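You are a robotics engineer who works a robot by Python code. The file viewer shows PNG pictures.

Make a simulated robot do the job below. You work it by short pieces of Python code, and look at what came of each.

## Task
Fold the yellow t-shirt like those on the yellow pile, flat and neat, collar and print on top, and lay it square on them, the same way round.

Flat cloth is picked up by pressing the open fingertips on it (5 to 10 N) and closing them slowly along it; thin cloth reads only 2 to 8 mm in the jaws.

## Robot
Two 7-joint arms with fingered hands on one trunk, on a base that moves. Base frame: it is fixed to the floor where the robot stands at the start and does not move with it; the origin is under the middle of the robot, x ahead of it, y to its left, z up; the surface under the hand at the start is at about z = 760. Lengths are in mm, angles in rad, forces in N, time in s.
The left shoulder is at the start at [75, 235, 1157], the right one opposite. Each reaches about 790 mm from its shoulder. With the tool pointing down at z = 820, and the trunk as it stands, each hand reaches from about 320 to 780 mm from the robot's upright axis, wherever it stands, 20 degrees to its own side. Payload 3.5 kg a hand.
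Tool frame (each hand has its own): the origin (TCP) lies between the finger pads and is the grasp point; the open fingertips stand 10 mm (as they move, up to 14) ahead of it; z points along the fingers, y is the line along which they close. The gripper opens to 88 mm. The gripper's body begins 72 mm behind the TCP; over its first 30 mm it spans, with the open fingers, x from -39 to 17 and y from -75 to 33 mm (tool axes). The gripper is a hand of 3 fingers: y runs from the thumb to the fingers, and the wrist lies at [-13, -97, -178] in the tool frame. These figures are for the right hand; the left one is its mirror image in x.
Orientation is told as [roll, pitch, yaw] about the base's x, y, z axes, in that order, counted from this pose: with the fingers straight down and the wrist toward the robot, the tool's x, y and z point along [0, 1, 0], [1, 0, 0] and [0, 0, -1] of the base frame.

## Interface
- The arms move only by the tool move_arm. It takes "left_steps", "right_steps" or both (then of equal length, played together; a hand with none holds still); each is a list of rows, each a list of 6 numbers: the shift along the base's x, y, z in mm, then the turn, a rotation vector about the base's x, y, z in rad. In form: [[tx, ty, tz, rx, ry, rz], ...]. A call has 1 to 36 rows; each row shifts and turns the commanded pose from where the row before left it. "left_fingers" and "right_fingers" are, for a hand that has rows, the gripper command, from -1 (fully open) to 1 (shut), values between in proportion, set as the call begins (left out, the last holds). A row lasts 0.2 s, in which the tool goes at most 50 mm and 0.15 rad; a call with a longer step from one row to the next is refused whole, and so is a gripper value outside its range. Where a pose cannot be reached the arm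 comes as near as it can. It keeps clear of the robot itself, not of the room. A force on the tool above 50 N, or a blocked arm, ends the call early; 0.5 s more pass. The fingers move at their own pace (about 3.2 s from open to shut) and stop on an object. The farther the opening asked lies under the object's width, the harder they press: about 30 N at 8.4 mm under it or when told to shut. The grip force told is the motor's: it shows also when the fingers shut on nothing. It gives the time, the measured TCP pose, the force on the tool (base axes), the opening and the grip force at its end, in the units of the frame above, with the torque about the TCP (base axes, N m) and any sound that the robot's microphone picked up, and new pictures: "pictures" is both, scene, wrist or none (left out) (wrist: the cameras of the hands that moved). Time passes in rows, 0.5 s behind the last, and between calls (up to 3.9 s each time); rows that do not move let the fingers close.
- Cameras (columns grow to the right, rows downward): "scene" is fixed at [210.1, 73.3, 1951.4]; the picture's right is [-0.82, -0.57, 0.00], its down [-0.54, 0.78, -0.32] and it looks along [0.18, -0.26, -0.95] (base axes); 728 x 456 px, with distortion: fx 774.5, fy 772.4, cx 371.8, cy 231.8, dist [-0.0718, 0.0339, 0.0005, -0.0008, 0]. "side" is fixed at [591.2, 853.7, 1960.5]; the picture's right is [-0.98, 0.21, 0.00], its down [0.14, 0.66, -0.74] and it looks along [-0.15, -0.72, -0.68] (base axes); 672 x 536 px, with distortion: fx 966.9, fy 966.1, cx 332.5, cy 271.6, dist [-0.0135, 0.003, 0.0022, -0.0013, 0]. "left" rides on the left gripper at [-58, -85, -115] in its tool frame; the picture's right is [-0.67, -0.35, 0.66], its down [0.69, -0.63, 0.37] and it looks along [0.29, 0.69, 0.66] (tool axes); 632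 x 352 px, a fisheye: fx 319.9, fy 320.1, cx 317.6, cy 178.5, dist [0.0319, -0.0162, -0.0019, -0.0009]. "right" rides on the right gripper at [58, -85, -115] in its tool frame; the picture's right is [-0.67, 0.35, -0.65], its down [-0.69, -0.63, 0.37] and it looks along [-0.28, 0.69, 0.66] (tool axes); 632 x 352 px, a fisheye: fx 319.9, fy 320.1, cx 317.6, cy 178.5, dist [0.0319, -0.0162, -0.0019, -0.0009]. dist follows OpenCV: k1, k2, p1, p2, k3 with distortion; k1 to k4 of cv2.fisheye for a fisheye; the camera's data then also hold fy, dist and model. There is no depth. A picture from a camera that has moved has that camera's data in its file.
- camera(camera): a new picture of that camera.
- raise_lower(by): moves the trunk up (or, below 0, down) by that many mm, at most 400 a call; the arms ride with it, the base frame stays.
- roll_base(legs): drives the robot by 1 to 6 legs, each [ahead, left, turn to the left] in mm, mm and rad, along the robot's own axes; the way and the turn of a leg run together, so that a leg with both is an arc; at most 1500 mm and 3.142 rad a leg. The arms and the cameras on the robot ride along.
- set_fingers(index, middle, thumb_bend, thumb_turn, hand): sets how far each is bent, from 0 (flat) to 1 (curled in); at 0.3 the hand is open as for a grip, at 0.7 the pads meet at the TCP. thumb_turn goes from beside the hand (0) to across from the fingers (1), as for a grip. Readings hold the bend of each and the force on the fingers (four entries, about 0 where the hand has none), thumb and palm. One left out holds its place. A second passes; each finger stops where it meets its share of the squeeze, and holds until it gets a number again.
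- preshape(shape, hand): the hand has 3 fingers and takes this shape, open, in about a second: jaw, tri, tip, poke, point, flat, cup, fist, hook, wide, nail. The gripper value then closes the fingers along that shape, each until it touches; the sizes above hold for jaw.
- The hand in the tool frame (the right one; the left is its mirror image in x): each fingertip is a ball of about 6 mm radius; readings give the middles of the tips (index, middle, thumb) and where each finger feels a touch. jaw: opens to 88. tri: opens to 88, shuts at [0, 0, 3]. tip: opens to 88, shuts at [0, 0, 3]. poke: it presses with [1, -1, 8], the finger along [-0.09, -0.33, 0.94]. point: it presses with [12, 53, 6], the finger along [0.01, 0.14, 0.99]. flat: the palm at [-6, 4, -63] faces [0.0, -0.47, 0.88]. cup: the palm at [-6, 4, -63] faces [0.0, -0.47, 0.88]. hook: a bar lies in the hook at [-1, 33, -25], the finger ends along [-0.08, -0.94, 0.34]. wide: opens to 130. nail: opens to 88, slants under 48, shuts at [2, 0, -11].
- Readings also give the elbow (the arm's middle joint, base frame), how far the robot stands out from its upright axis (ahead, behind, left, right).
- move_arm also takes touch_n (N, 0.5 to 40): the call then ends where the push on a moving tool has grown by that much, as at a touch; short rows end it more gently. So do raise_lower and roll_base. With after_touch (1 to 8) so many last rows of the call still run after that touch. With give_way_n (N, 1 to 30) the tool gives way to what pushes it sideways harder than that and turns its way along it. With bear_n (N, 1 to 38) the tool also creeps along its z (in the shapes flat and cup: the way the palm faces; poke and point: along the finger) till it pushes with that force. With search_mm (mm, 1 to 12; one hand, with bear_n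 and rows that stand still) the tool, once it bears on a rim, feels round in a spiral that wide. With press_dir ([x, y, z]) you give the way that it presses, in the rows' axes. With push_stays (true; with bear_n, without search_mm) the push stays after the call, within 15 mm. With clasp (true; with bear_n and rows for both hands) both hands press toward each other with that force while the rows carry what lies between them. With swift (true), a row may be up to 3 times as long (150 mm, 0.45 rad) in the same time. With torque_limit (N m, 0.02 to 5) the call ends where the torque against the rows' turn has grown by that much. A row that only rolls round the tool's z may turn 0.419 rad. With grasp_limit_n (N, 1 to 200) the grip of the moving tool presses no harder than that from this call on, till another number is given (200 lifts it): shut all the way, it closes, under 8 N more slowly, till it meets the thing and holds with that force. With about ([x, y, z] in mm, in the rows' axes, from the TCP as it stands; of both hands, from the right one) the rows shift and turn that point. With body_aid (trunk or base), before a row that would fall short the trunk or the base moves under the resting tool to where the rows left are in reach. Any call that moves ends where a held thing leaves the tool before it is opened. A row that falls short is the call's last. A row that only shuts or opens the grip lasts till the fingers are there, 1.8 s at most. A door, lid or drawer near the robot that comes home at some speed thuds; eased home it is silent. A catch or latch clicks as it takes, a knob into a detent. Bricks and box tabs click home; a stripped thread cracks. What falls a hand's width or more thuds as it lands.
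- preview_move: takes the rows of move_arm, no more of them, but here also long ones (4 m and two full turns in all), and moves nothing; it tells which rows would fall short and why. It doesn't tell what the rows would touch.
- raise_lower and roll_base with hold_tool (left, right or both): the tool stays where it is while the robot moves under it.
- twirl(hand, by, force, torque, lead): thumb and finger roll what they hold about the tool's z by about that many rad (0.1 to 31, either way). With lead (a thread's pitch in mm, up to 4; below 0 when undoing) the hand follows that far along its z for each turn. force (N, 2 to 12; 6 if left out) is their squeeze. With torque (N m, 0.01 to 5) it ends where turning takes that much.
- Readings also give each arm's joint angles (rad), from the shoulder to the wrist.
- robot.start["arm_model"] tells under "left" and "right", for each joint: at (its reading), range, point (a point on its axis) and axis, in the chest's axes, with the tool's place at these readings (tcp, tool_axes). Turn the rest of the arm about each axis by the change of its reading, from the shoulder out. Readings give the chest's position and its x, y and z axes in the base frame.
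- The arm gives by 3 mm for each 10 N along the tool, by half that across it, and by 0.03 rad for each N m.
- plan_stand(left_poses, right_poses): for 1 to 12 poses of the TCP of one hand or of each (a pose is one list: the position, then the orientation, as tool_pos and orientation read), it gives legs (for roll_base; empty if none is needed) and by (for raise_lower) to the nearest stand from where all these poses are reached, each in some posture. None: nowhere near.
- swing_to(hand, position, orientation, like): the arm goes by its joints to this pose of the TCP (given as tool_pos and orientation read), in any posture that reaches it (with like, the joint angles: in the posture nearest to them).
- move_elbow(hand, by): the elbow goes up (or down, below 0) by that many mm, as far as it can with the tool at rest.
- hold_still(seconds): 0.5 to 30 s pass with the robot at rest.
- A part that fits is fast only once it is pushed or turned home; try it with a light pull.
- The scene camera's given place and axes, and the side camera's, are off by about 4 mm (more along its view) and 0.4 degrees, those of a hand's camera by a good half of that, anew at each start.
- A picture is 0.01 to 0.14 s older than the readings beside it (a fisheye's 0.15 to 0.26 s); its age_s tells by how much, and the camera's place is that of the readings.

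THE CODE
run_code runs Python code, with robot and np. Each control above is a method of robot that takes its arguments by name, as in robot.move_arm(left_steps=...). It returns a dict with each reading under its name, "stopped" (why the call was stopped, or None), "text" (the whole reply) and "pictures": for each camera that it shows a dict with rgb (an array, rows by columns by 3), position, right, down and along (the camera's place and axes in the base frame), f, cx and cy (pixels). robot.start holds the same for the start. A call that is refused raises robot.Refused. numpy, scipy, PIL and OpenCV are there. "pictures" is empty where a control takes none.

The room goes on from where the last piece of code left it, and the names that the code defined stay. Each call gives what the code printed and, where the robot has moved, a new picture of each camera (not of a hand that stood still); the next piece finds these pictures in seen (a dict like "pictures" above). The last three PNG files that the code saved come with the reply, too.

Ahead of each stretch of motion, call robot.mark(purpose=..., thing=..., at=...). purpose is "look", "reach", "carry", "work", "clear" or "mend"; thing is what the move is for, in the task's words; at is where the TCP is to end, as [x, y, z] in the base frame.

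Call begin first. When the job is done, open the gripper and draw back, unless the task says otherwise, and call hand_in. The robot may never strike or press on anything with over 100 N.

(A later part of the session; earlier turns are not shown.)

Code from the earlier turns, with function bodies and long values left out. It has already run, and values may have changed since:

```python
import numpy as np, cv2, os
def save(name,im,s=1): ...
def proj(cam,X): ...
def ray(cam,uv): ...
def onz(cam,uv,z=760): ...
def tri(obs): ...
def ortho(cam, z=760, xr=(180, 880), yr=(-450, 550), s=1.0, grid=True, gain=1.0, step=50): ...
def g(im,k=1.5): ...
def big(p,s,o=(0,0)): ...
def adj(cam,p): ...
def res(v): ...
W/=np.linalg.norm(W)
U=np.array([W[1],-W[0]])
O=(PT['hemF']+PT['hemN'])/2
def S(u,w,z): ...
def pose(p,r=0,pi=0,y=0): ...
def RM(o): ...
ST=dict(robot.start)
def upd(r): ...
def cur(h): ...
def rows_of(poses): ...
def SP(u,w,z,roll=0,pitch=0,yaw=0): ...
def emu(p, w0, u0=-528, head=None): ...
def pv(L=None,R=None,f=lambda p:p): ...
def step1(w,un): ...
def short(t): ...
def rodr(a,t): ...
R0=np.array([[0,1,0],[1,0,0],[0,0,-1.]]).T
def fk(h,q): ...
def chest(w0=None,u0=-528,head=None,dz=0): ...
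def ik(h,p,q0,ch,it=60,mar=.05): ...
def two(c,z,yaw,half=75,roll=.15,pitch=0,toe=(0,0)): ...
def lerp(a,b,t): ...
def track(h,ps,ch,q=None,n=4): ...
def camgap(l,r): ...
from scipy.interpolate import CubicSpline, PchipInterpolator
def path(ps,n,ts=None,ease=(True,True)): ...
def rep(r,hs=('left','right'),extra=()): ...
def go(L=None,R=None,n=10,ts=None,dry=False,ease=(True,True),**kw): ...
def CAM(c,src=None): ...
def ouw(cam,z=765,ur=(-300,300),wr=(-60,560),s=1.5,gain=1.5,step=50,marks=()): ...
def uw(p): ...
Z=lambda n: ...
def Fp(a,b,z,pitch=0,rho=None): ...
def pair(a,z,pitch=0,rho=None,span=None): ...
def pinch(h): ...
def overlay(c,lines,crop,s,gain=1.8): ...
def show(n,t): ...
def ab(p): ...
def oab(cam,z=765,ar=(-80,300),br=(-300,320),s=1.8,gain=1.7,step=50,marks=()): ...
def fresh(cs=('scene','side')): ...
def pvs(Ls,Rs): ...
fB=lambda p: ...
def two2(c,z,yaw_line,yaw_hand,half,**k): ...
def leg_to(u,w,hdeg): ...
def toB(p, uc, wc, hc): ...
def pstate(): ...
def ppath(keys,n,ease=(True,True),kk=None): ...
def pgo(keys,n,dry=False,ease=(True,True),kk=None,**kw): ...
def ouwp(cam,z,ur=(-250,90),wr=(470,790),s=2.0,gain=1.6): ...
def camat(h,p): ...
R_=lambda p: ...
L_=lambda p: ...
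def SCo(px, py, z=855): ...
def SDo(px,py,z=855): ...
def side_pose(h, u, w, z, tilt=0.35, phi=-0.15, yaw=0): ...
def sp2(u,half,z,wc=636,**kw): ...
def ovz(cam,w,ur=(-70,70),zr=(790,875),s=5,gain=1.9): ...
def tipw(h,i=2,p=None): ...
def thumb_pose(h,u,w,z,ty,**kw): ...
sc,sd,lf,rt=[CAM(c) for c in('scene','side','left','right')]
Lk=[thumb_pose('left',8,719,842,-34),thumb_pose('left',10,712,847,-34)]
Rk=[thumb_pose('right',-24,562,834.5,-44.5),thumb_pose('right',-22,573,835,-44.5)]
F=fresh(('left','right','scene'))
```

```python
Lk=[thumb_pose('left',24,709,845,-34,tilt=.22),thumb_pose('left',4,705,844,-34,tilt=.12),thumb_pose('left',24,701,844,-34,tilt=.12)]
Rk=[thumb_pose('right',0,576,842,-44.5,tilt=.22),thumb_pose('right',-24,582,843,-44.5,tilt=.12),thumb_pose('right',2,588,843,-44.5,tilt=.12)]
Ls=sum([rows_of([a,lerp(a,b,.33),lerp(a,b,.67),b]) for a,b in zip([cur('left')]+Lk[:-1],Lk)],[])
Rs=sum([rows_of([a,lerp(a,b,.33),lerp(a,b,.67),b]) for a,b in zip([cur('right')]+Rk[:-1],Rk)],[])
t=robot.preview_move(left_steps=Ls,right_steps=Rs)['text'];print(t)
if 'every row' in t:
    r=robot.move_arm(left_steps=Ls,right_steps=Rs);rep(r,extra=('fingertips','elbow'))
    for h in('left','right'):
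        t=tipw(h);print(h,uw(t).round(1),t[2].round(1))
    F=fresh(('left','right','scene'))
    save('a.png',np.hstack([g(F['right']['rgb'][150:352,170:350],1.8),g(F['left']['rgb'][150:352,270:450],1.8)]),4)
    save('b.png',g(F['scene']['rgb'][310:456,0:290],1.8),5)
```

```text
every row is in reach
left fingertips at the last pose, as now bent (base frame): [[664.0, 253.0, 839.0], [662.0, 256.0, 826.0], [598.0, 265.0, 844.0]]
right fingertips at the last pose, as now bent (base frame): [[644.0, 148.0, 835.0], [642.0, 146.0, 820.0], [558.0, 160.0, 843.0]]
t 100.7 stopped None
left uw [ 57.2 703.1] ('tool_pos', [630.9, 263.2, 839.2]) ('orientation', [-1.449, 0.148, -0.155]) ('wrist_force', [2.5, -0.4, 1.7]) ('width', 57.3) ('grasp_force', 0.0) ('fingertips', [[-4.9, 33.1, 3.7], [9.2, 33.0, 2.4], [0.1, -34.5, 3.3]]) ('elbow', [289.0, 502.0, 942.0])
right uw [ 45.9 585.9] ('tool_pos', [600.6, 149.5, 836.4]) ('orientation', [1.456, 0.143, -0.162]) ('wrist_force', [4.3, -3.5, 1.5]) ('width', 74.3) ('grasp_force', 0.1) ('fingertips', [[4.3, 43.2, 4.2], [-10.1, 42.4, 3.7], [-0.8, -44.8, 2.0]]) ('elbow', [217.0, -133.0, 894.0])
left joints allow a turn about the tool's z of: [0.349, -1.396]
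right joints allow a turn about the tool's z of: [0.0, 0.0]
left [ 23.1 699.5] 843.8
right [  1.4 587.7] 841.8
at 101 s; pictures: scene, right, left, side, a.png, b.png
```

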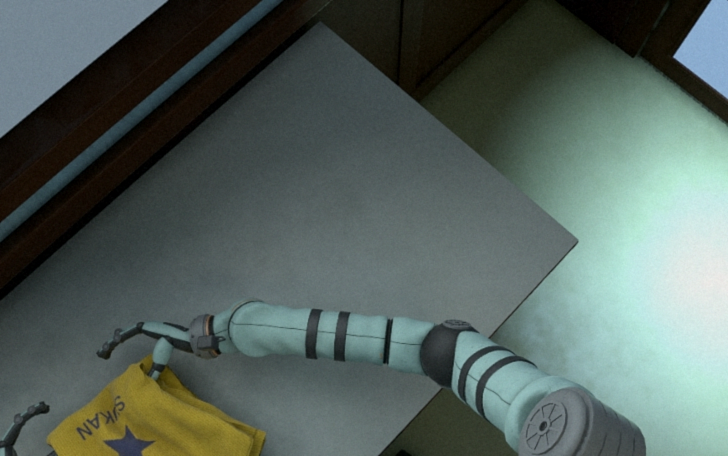

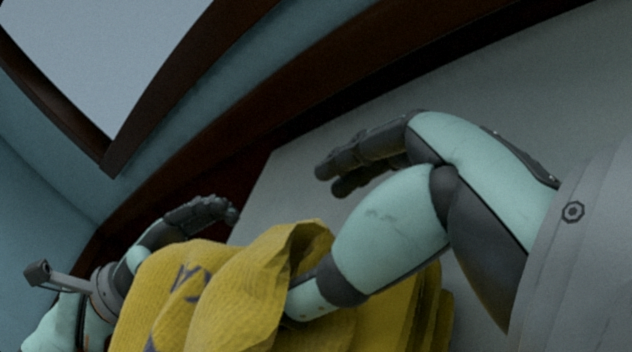

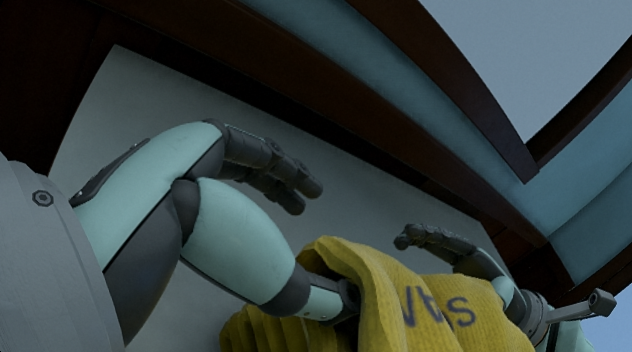

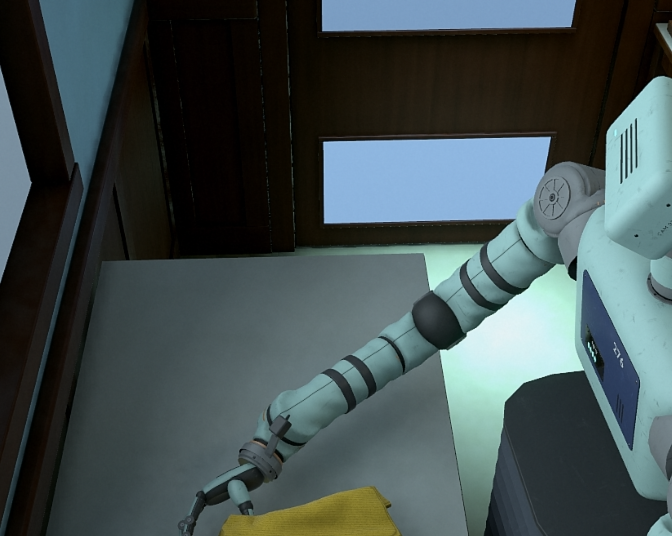

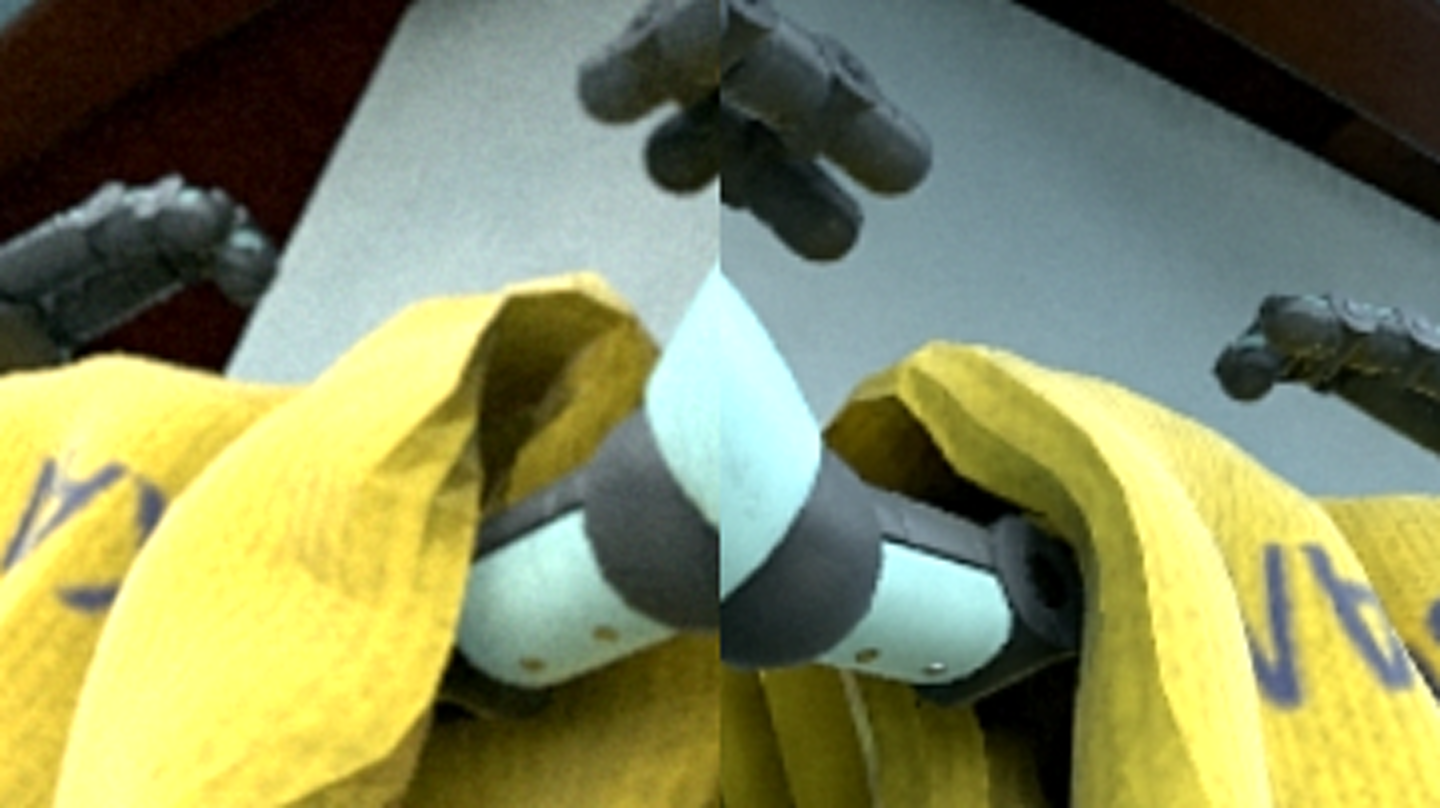

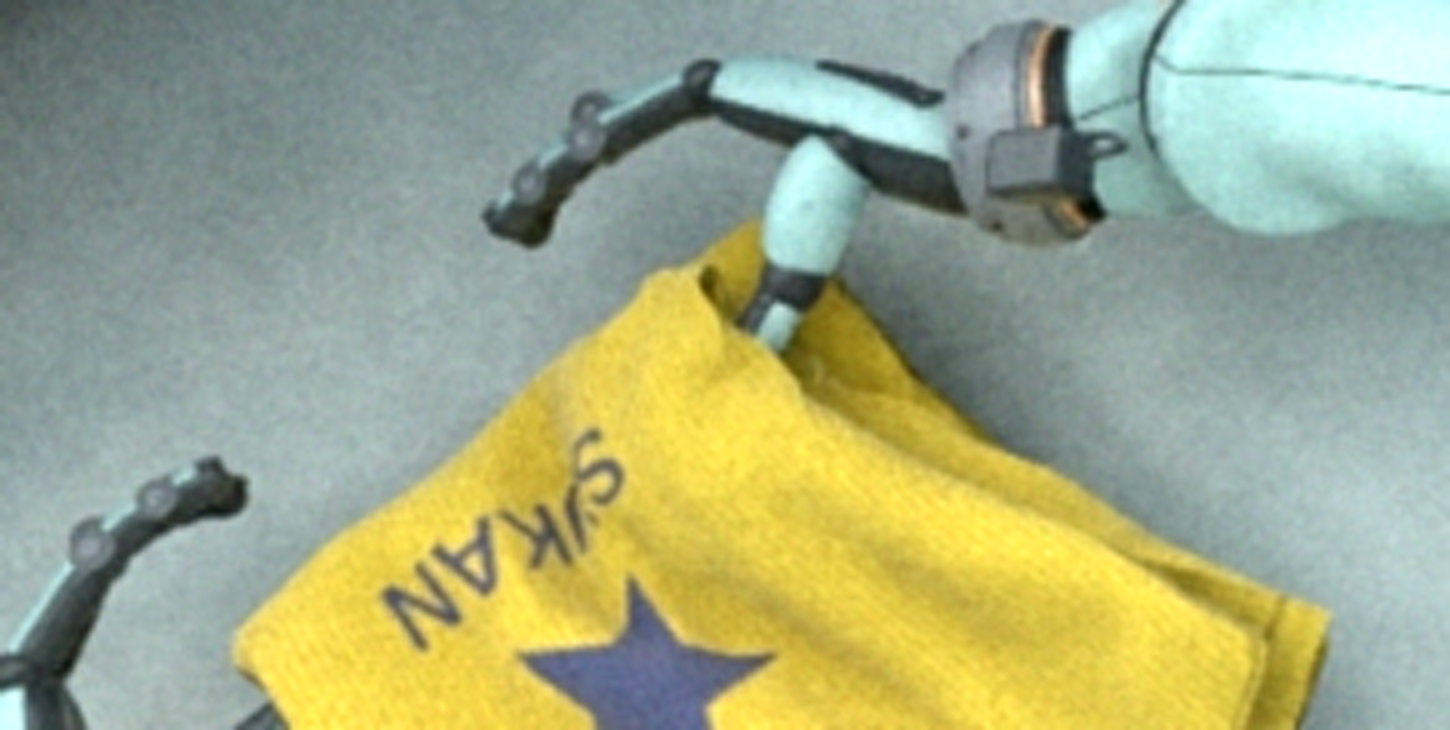

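```python
ims=[robot.camera(camera='left')['pictures']['left'] for _ in range(4)]
avg=np.mean([i['rgb'].astype(float) for i in ims],0)
gm=lambda a,e=.5:(255*(np.clip(a,0,255)/255)**e).astype(np.uint8)
save('a.png',gm(avg[220:352,270:420]*1.5,.5),8)
lf=ims[0]
for p in((860,740),(980,740),(1065,760)):
    q=big((p[0]-720,p[1]),4,(270,150));print(p,[uw(onz(lf,q,z)[0]).round() for z in(823,835)])
ims=[robot.camera(camera='right')['pictures']['right'] for _ in range(4)]
avg=np.mean([i['rgb'].astype(float) for i in ims],0)
save('b.png',gm(avg[200:352,220:380]*1.5,.6),7)
```

```text
(860, 740) [array([ 16., 720.]), array([ 12., 730.])]
(980, 740) [array([ 15., 702.]), array([ 11., 715.])]
(1065, 760) [array([ 12., 689.]), array([  8., 703.])]
at 101 s; pictures: a.png, b.png
```

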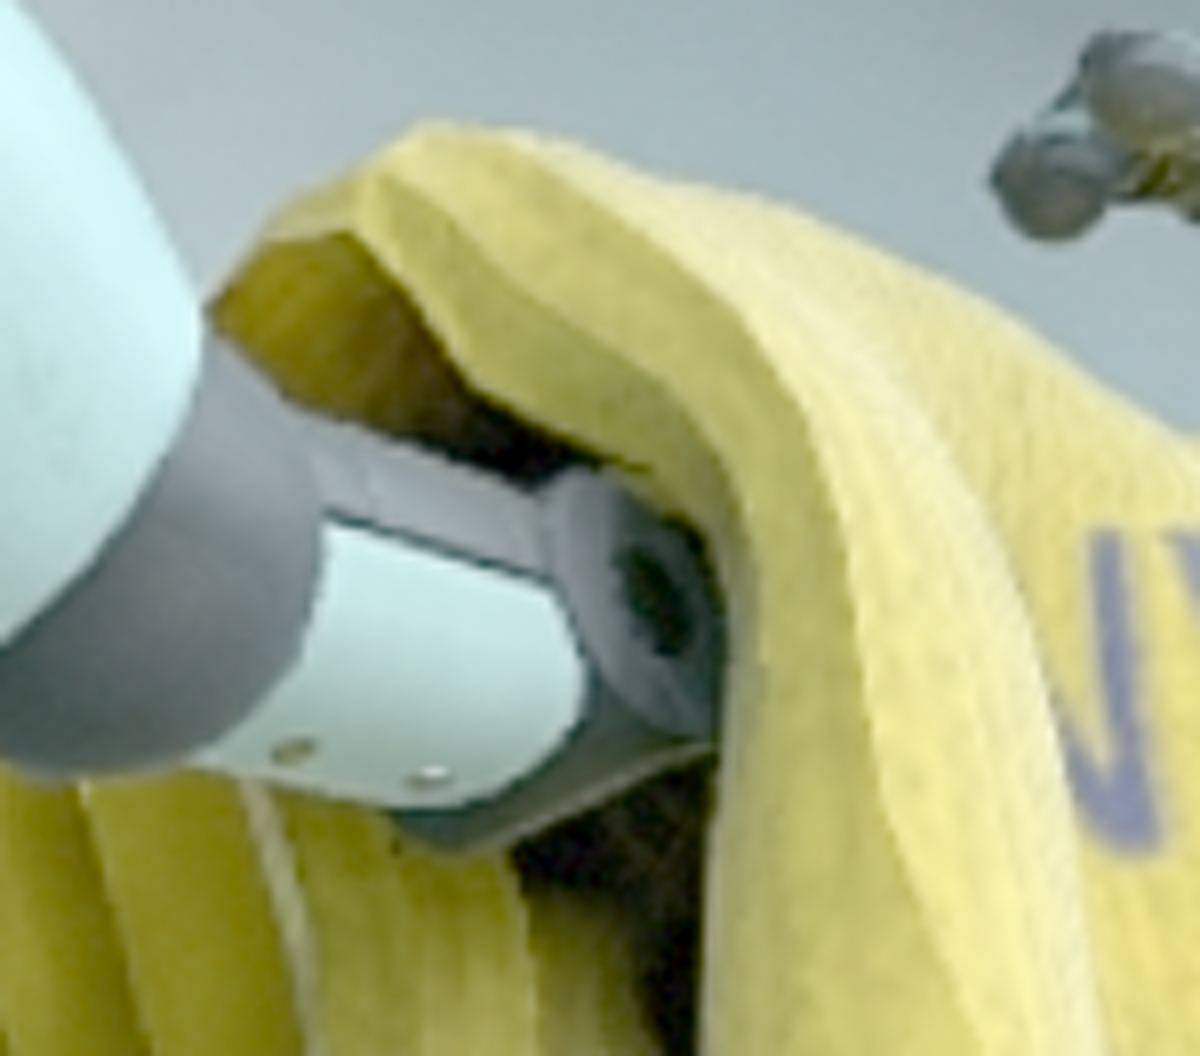

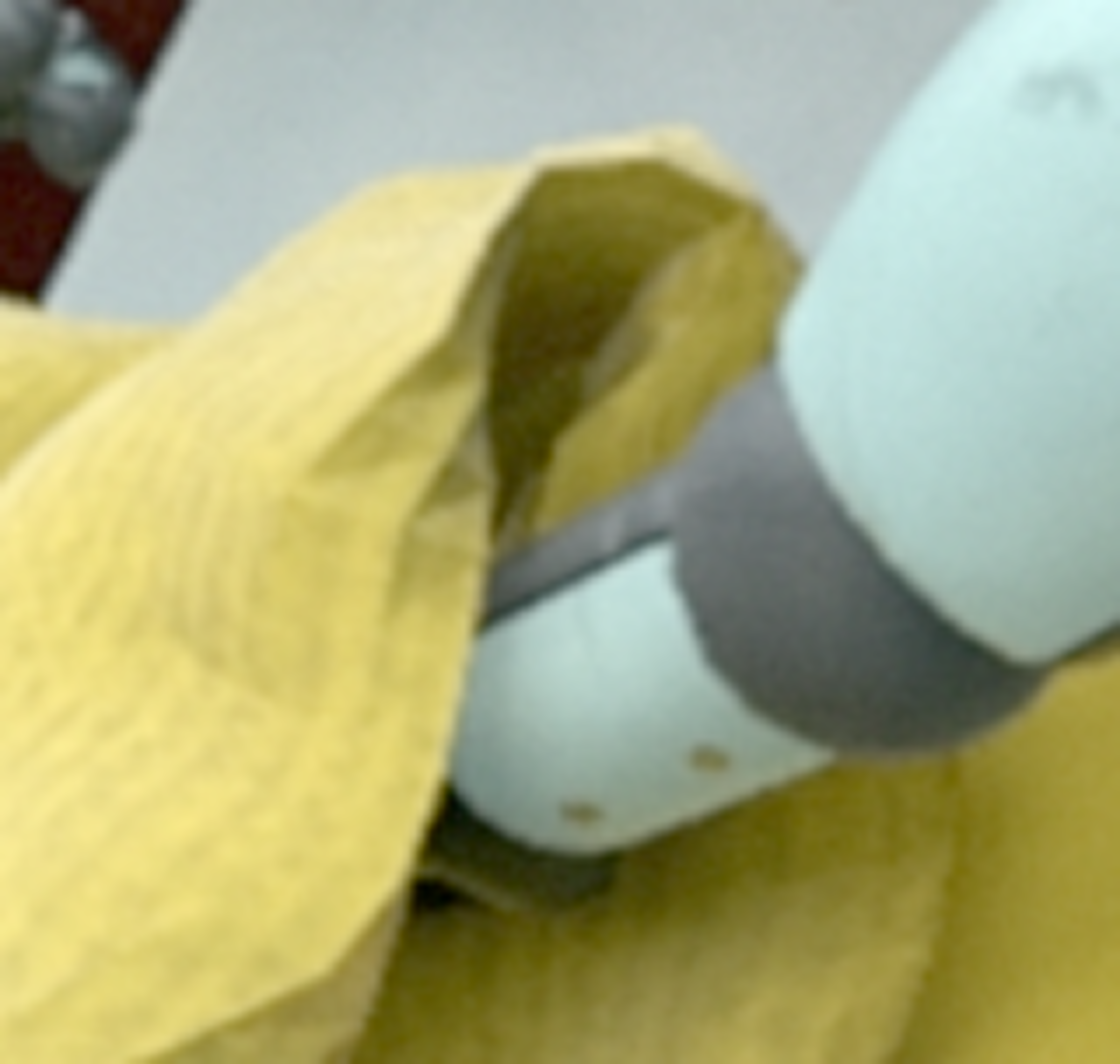

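```python
Lk=[thumb_pose('left',6,698,845,-34,tilt=.12,phi=-.08),side_pose('left',45,697,845,tilt=.12,phi=0)]
Rk=[thumb_pose('right',-20,591,845,-44.5,tilt=.12,phi=-.08),side_pose('right',39,594,845,tilt=.12,phi=0)]
Ls=sum([rows_of([a,lerp(a,b,.33),lerp(a,b,.67),b]) for a,b in zip([cur('left')]+Lk[:-1],Lk)],[])
Rs=sum([rows_of([a,lerp(a,b,.33),lerp(a,b,.67),b]) for a,b in zip([cur('right')]+Rk[:-1],Rk)],[])
t=robot.preview_move(left_steps=Ls,right_steps=Rs)['text'];print(t)
if 'every row' in t:
    r=robot.move_arm(left_steps=Ls,right_steps=Rs);rep(r,extra=('fingertips','elbow'))
    r=robot.move_arm(left_steps=Z(14),right_steps=Z(14),left_fingers=1,right_fingers=1,grasp_limit_n=15);rep(r,extra=('fingertips','elbow'))
    F=fresh(('left','right','scene'))
    save('a.png',np.hstack([g(F['right']['rgb'][150:352,170:350],1.8),g(F['left']['rgb'][150:352,270:450],1.8)]),4)
    save('b.png',g(F['scene']['rgb'][310:456,0:290],1.8),5)
```

```text
every row is in reach
left fingertips at the last pose, as now bent (base frame): [[650.0, 249.0, 850.0], [650.0, 252.0, 836.0], [584.0, 261.0, 845.0]]
right fingertips at the last pose, as now bent (base frame): [[639.0, 157.0, 850.0], [638.0, 155.0, 835.0], [552.0, 168.0, 845.0]]
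t 102.4 stopped None
left uw [ 44.8 696.5] ('tool_pos', [617.6, 258.8, 845.5]) ('orientation', [-1.452, 0.005, -0.166]) ('wrist_force', [1.7, -0.8, 0.8]) ('width', 57.3) ('grasp_force', 0.1) ('fingertips', [[-4.9, 33.1, 3.7], [9.2, 33.0, 2.4], [0.1, -34.5, 3.3]]) ('elbow', [273.0, 495.0, 925.0])
right uw [ 38.6 594.1] ('tool_pos', [594.7, 158.7, 845.2]) ('orientation', [1.449, 0.004, -0.169]) ('wrist_force', [5.3, -1.8, 1.4]) ('width', 77.4) ('grasp_force', 0.1) ('fingertips', [[4.3, 43.2, 4.2], [-10.1, 42.4, 3.7], [-0.2, -44.2, 2.6]]) ('elbow', [206.0, -118.0, 885.0])
left joints allow a turn about the tool's z of: [0.524, -1.745]
right joints allow a turn about the tool's z of: [0.0, 0.0]
t 108.7 stopped None
left uw [ 44.9 696.7] ('tool_pos', [617.7, 258.9, 845.5]) ('orientation', [-1.452, 0.005, -0.166]) ('wrist_force', [1.7, -0.5, 0.8]) ('width', 0.0) ('grasp_force', 14.7) ('fingertips', [[-6.1, 2.2, 2.7], [9.0, 1.3, 4.9], [-0.8, -10.7, 4.9]]) ('elbow', [273.0, 495.0, 925.0])
right uw [ 39.3 594.3] ('tool_pos', [595.4, 158.8, 845.2]) ('orientation', [1.449, 0.005, -0.169]) ('wrist_force', [4.5, -1.3, 1.1]) ('width', 0.0) ('grasp_force', 14.9) ('fingertips', [[5.9, 0.4, 3.1], [-10.4, -2.2, 3.6], [0.1, -12.7, 3.1]]) ('elbow', [206.0, -117.0, 885.0])
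left joints allow a turn about the tool's z of: [0.524, -1.745]
right joints allow a turn about the tool's z of: [0.0, 0.0]
at 109 s; pictures: scene, right, left, side, a.png, b.png
```

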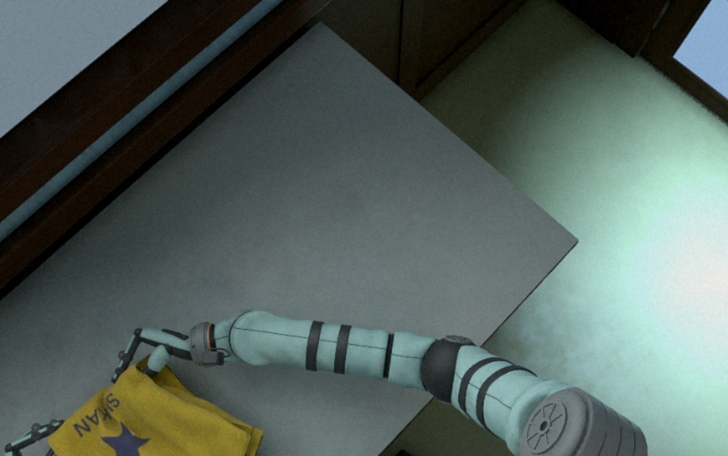

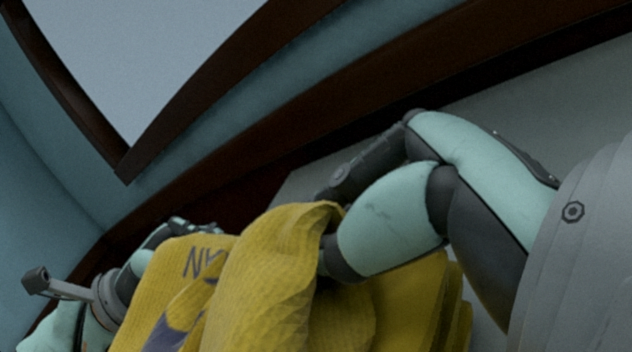

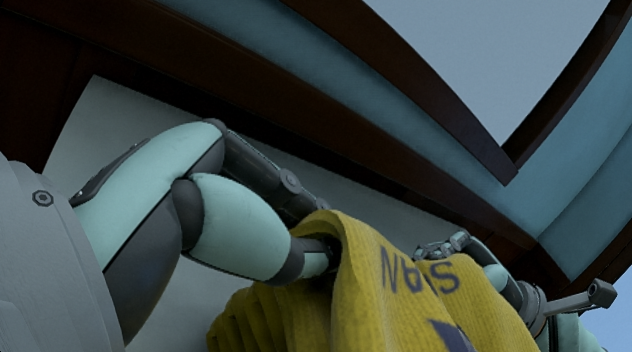

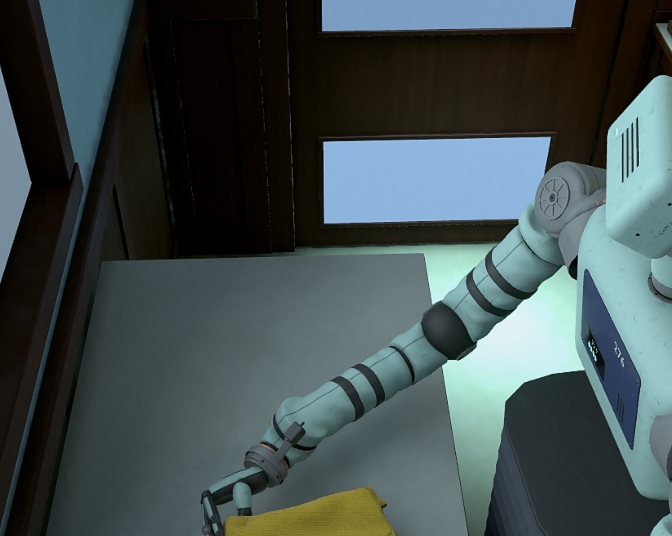

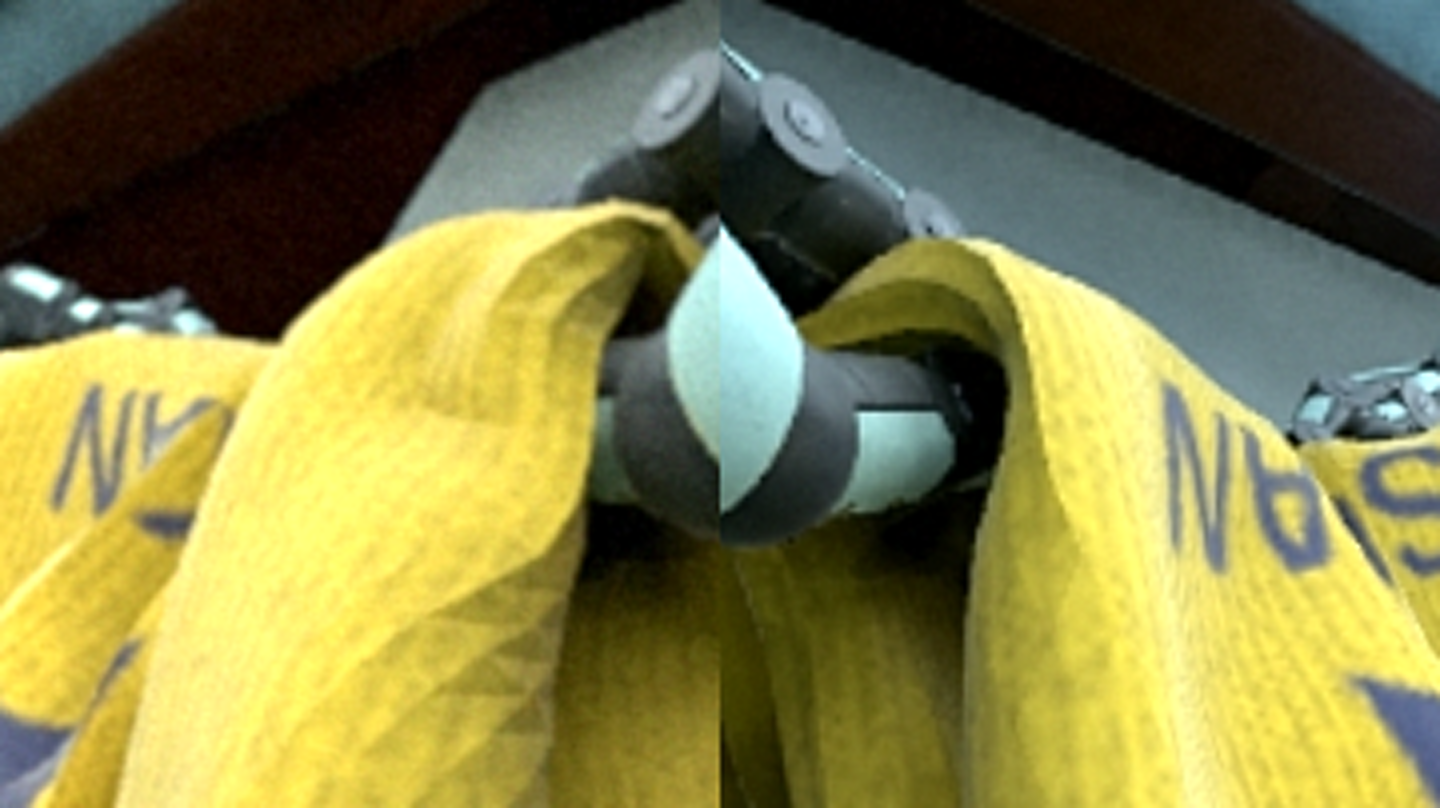

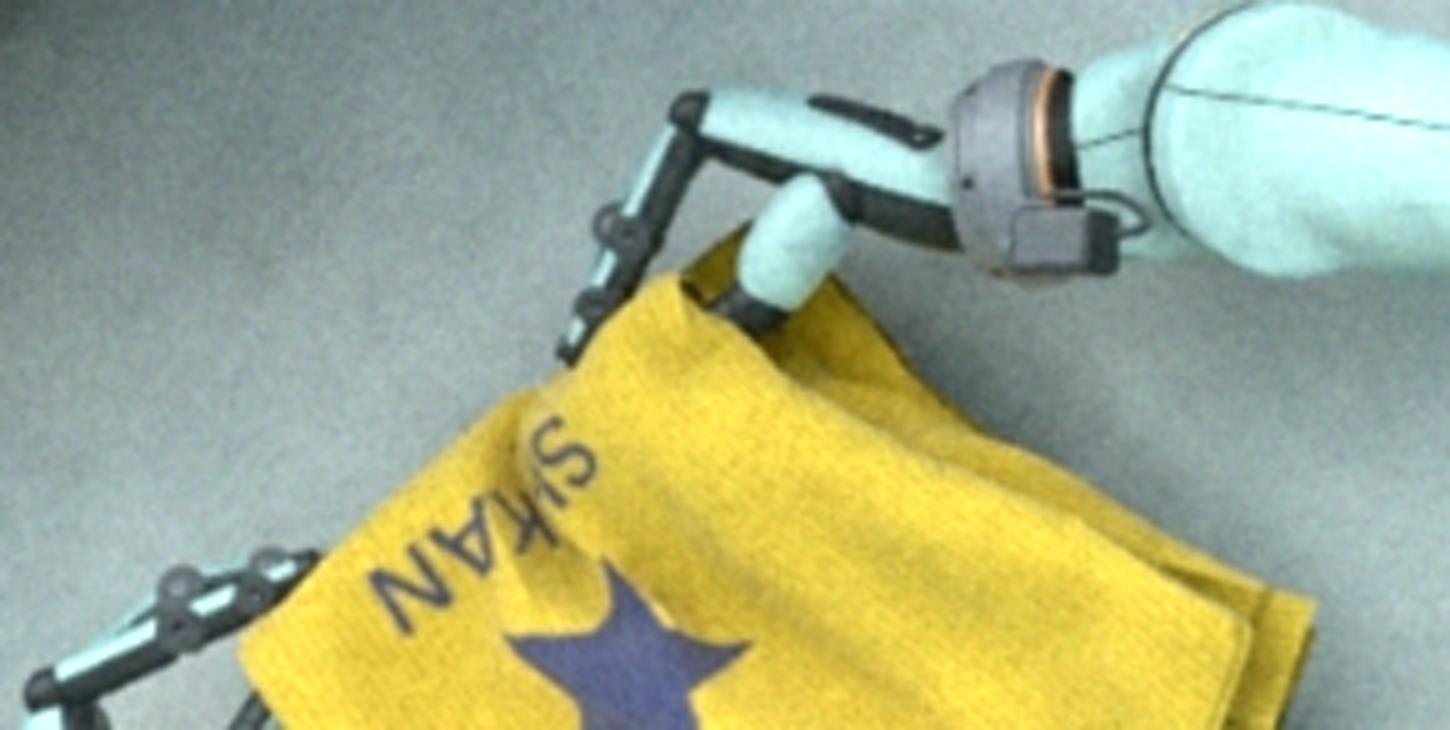

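```python
def spath(keys,n,ease=(True,True)):
    # key: u, wc, z, half, tilt, phi, skew(left ahead of right)
    K=np.array(keys,float);d=np.linalg.norm(np.diff(K*[1,1,1,1,100,100,1],axis=0),axis=1);ts=np.r_[0,np.cumsum(d)];ts/=ts[-1]
    tt=(np.arange(n)+.5)/n;sp=np.ones(n)
    if ease[0]: sp*=np.sin(np.pi/2*np.minimum(1,tt/.25))
    if ease[1]: sp*=np.sin(np.pi/2*np.minimum(1,(1-tt)/.25))
    s=np.r_[0,np.cumsum(sp)];s/=s[-1];Q=PchipInterpolator(ts,K)(s)
    Lp=[side_pose('left',q[0]+q[6]/2,q[1]+q[3],q[2],tilt=q[4],phi=q[5]) for q in Q[1:]]
    Rp=[side_pose('right',q[0]-q[6]/2,q[1]-q[3],q[2],tilt=q[4],phi=q[5]) for q in Q[1:]]
    return rows_of([cur('left')]+Lp),rows_of([cur('right')]+Rp)
def sgo(keys,n,dry=False,**kw):
    Lr,Rr=spath(keys,n)
    t=robot.preview_move(left_steps=Lr,right_steps=Rr)['text'];print(short(t),np.linalg.norm(np.array(Lr+Rr)[:,:3],axis=1).max().round(),np.linalg.norm(np.array(Lr+Rr)[:,3:],axis=1).max().round(2))
    if dry or 'every row' not in t: return None
    r=robot.move_arm(left_steps=Lr,right_steps=Rr,**kw);rep(r,extra=('elbow','fingertips'));return r
K0=[42,645.5,845.3,51.2,.12,0,5.6]
KEYS_UP=[K0,[25,641,872,58,.15,.15,2],[-80,638,972,59,.15,.6,0],[-180,637,1070,59,.12,1.0,0],[-192,637,1097,59,.12,1.1,0]]
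robot.mark(purpose='mend',thing='yellow t-shirt: rehang it so the side flap falls in',at=side_pose('right',-192,578,1097)[:3].tolist())
r=sgo(KEYS_UP,24)
```

```text
every row is in reach 18.0 0.06
t 114.0 stopped None
left uw [-191.4  696.7] ('tool_pos', [384.5, 297.5, 1097.2]) ('orientation', [-1.454, -1.1, -0.157]) ('wrist_force', [1.3, -1.1, 0.9]) ('width', 0.0) ('grasp_force', 15.4) ('elbow', [118.0, 531.0, 869.0]) ('fingertips', [[-6.1, 2.2, 2.7], [9.0, 1.3, 4.9], [-2.4, -11.3, 3.6]])
right uw [-191.5  578.4] ('tool_pos', [365.1, 180.8, 1097.1]) ('orientation', [1.436, -1.103, -0.148]) ('wrist_force', [6.0, -2.9, 0.3]) ('width', 0.0) ('grasp_force', 15.2) ('elbow', [106.0, -139.0, 850.0]) ('fingertips', [[5.9, 0.4, 3.1], [-9.6, -2.8, 2.7], [-0.4, -12.1, 2.5]])
left joints allow a turn about the tool's z of: [0.698, -1.571]
right joints allow a turn about the tool's z of: [0.349, 0.0]
at 114 s; pictures: scene, right, left, side
```

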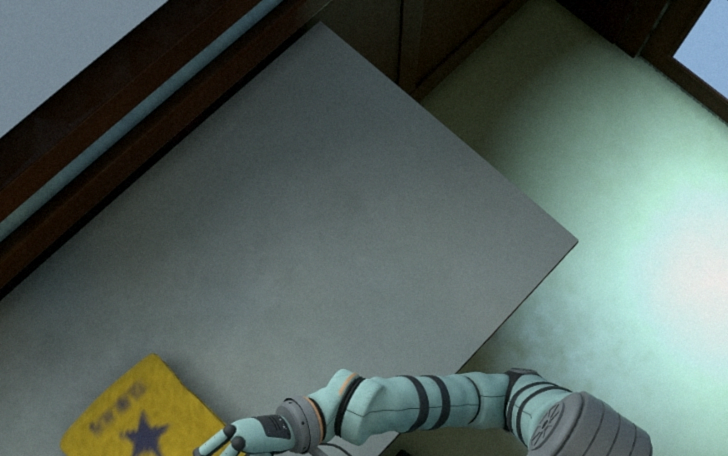

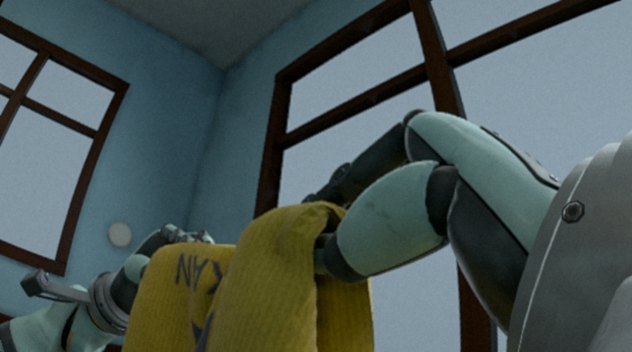

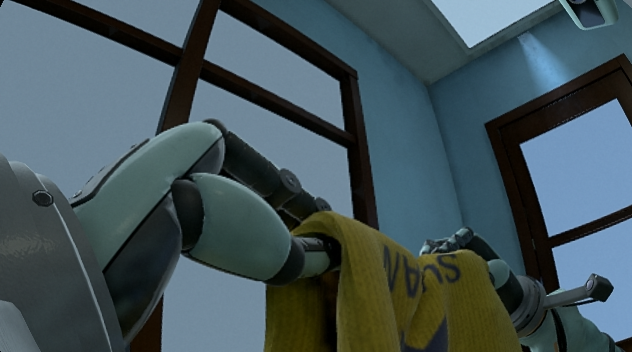

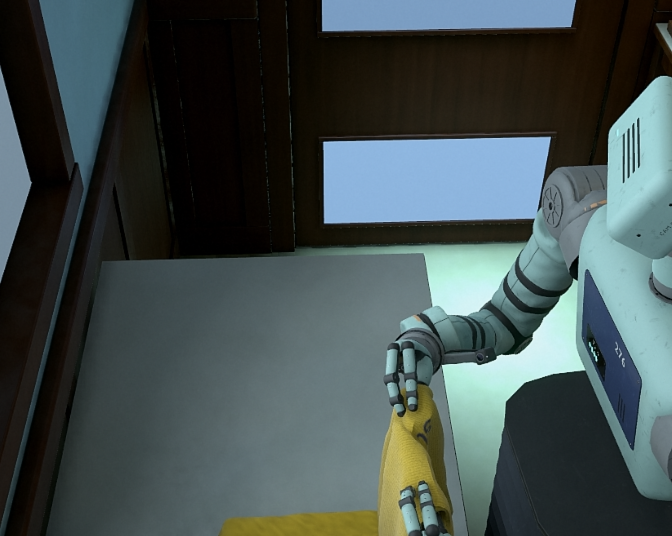

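```python
P17=dict(seen)
sc,sd,lf,rt=[CAM(c) for c in('scene','side','left','right')]
save('a.png',np.hstack([g(seen['right']['rgb'][180:352,110:390],2.0),g(seen['left']['rgb'][180:352,250:530],2.0)]),2.7)
save('b.png',g(seen['side']['rgb'][330:536,340:500],1.7),5)
def owz(cam,u,wr=(500,780),zr=(960,1130),s=3,gain=1.9):
    ws=np.arange(wr[1],wr[0],-1/s);zs=np.arange(zr[1],zr[0],-1/s);Wg,Zg=np.meshgrid(ws,zs)
    XY=O+u*U+Wg.reshape(-1,1)*W
    q=proj(cam,np.c_[XY,Zg.ravel()]).reshape(Wg.shape+(2,)).astype(np.float32)
    im=g(cv2.remap(np.ascontiguousarray(cam['rgb']),q[...,0],q[...,1],cv2.INTER_CUBIC),gain);ov=im.copy()
    for z in range(zr[0],zr[1],20):
        r_=int((zr[1]-z)*s);cv2.line(ov,(0,r_),(im.shape[1],r_),(0,255,255),1)
        for t in(im,ov):cv2.putText(t,str(z),(2,r_-2),0,.4,(255,0,0),1)
    for x in range(wr[0],wr[1],20):
        c_=int((wr[1]-x)*s);cv2.line(ov,(c_,0),(c_,im.shape[0]),(0,255,255),1)
        for t in(im,ov):cv2.putText(t,str(x),(c_+2,12),0,.4,(255,0,0),1)
    return cv2.addWeighted(im,.8,ov,.2,0)
save('c.png',np.vstack([owz(rt,-208,zr=(1000,1130)),owz(lf,-208,zr=(1000,1130))]))
```

```text
at 114 s; pictures: a.png, b.png, c.png
```

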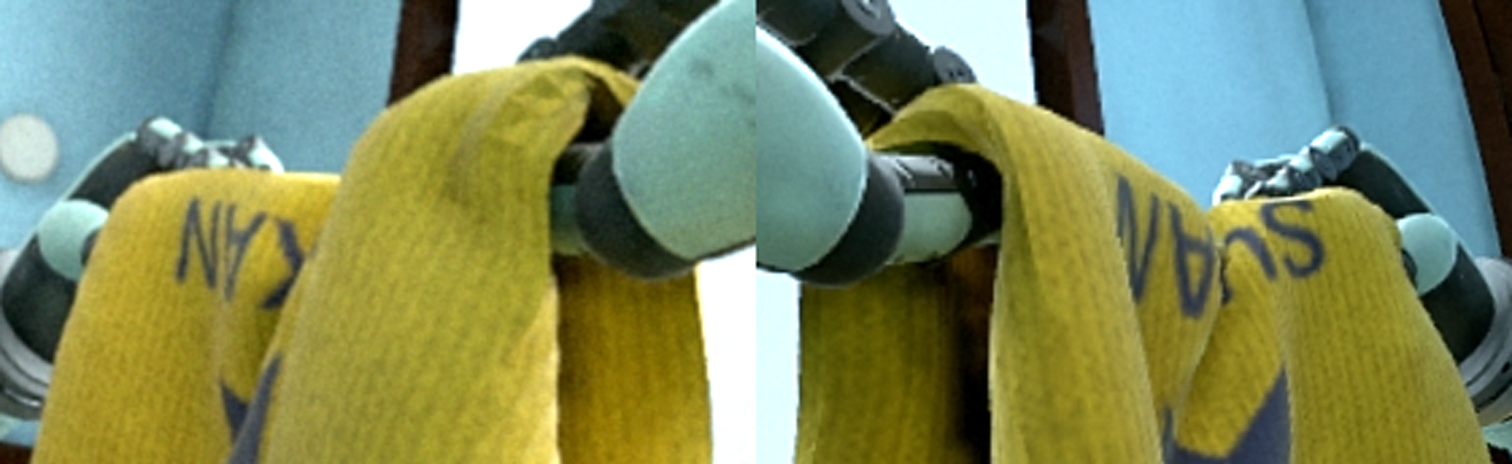

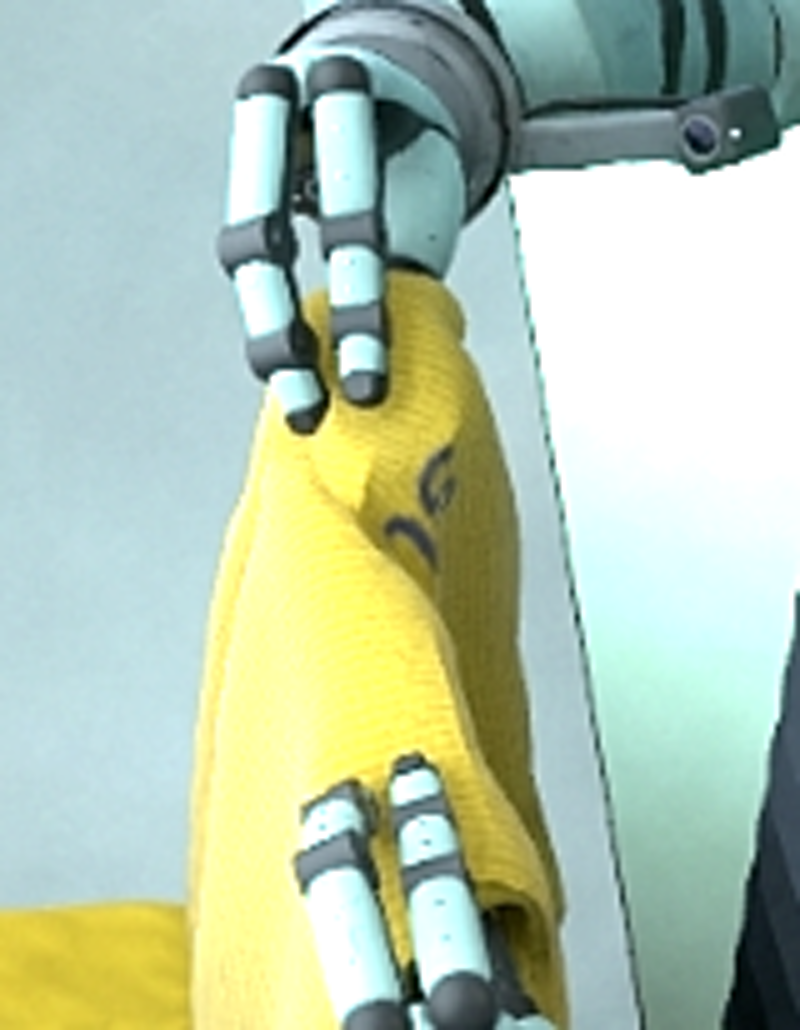

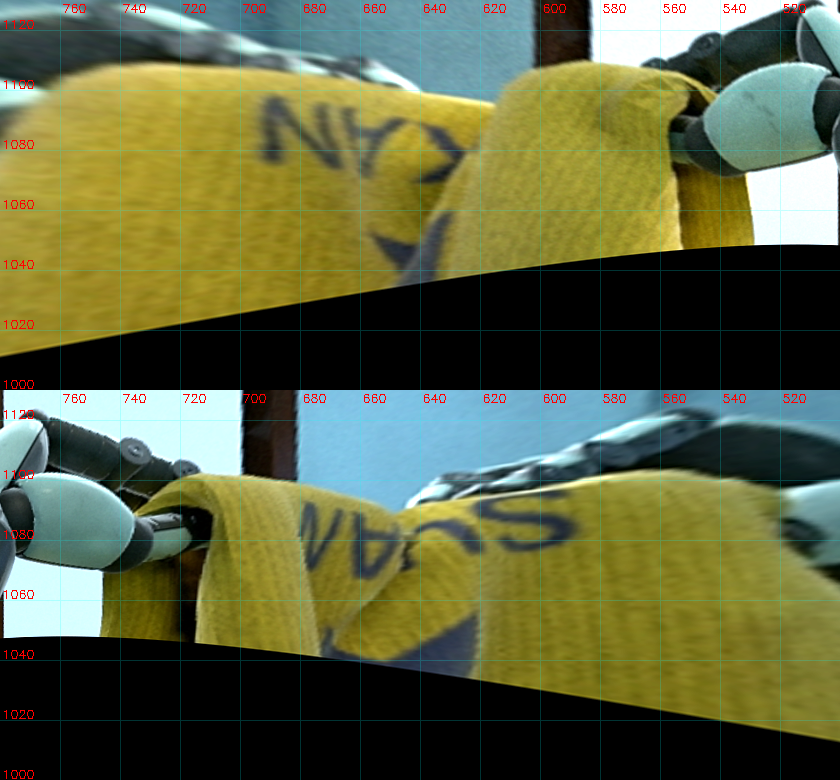

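```python
K1=[-191.5,637.5,1097,59.2,.12,1.1,0];K2=[-191.5,637,1097,65.5,.12,1.1,0]
r=sgo([K1,K2],4)
F=fresh(('left','right','side'))
save('a.png',np.hstack([g(F['right']['rgb'][180:352,110:390],2.0),g(F['left']['rgb'][180:352,250:530],2.0)]),2.7)
save('b.png',g(F['side']['rgb'][330:536,340:500],1.7),5)
```

```text
every row is in reach 2.0 0.01
t 116.5 stopped None
left uw [-191.6  701.7] ('tool_pos', [385.2, 302.5, 1097.2]) ('orientation', [-1.447, -1.101, -0.173]) ('wrist_force', [1.2, -1.8, 0.9]) ('width', 0.0) ('grasp_force', 15.0) ('elbow', [120.0, 534.0, 871.0]) ('fingertips', [[-6.1, 2.2, 2.7], [9.0, 1.3, 4.9], [-2.4, -11.3, 3.6]])
right uw [-191.7  572.1] ('tool_pos', [363.9, 174.6, 1097.1]) ('orientation', [1.456, -1.099, -0.171]) ('wrist_force', [4.9, -2.0, 1.9]) ('width', 0.0) ('grasp_force', 15.5) ('elbow', [103.0, -147.0, 851.0]) ('fingertips', [[5.9, 0.4, 3.1], [-9.6, -2.8, 2.7], [-0.4, -12.1, 2.5]])
left joints allow a turn about the tool's z of: [0.524, -2.443]
right joints allow a turn about the tool's z of: [0.349, 0.0]
at 117 s; pictures: scene, right, left, side, a.png, b.png
```

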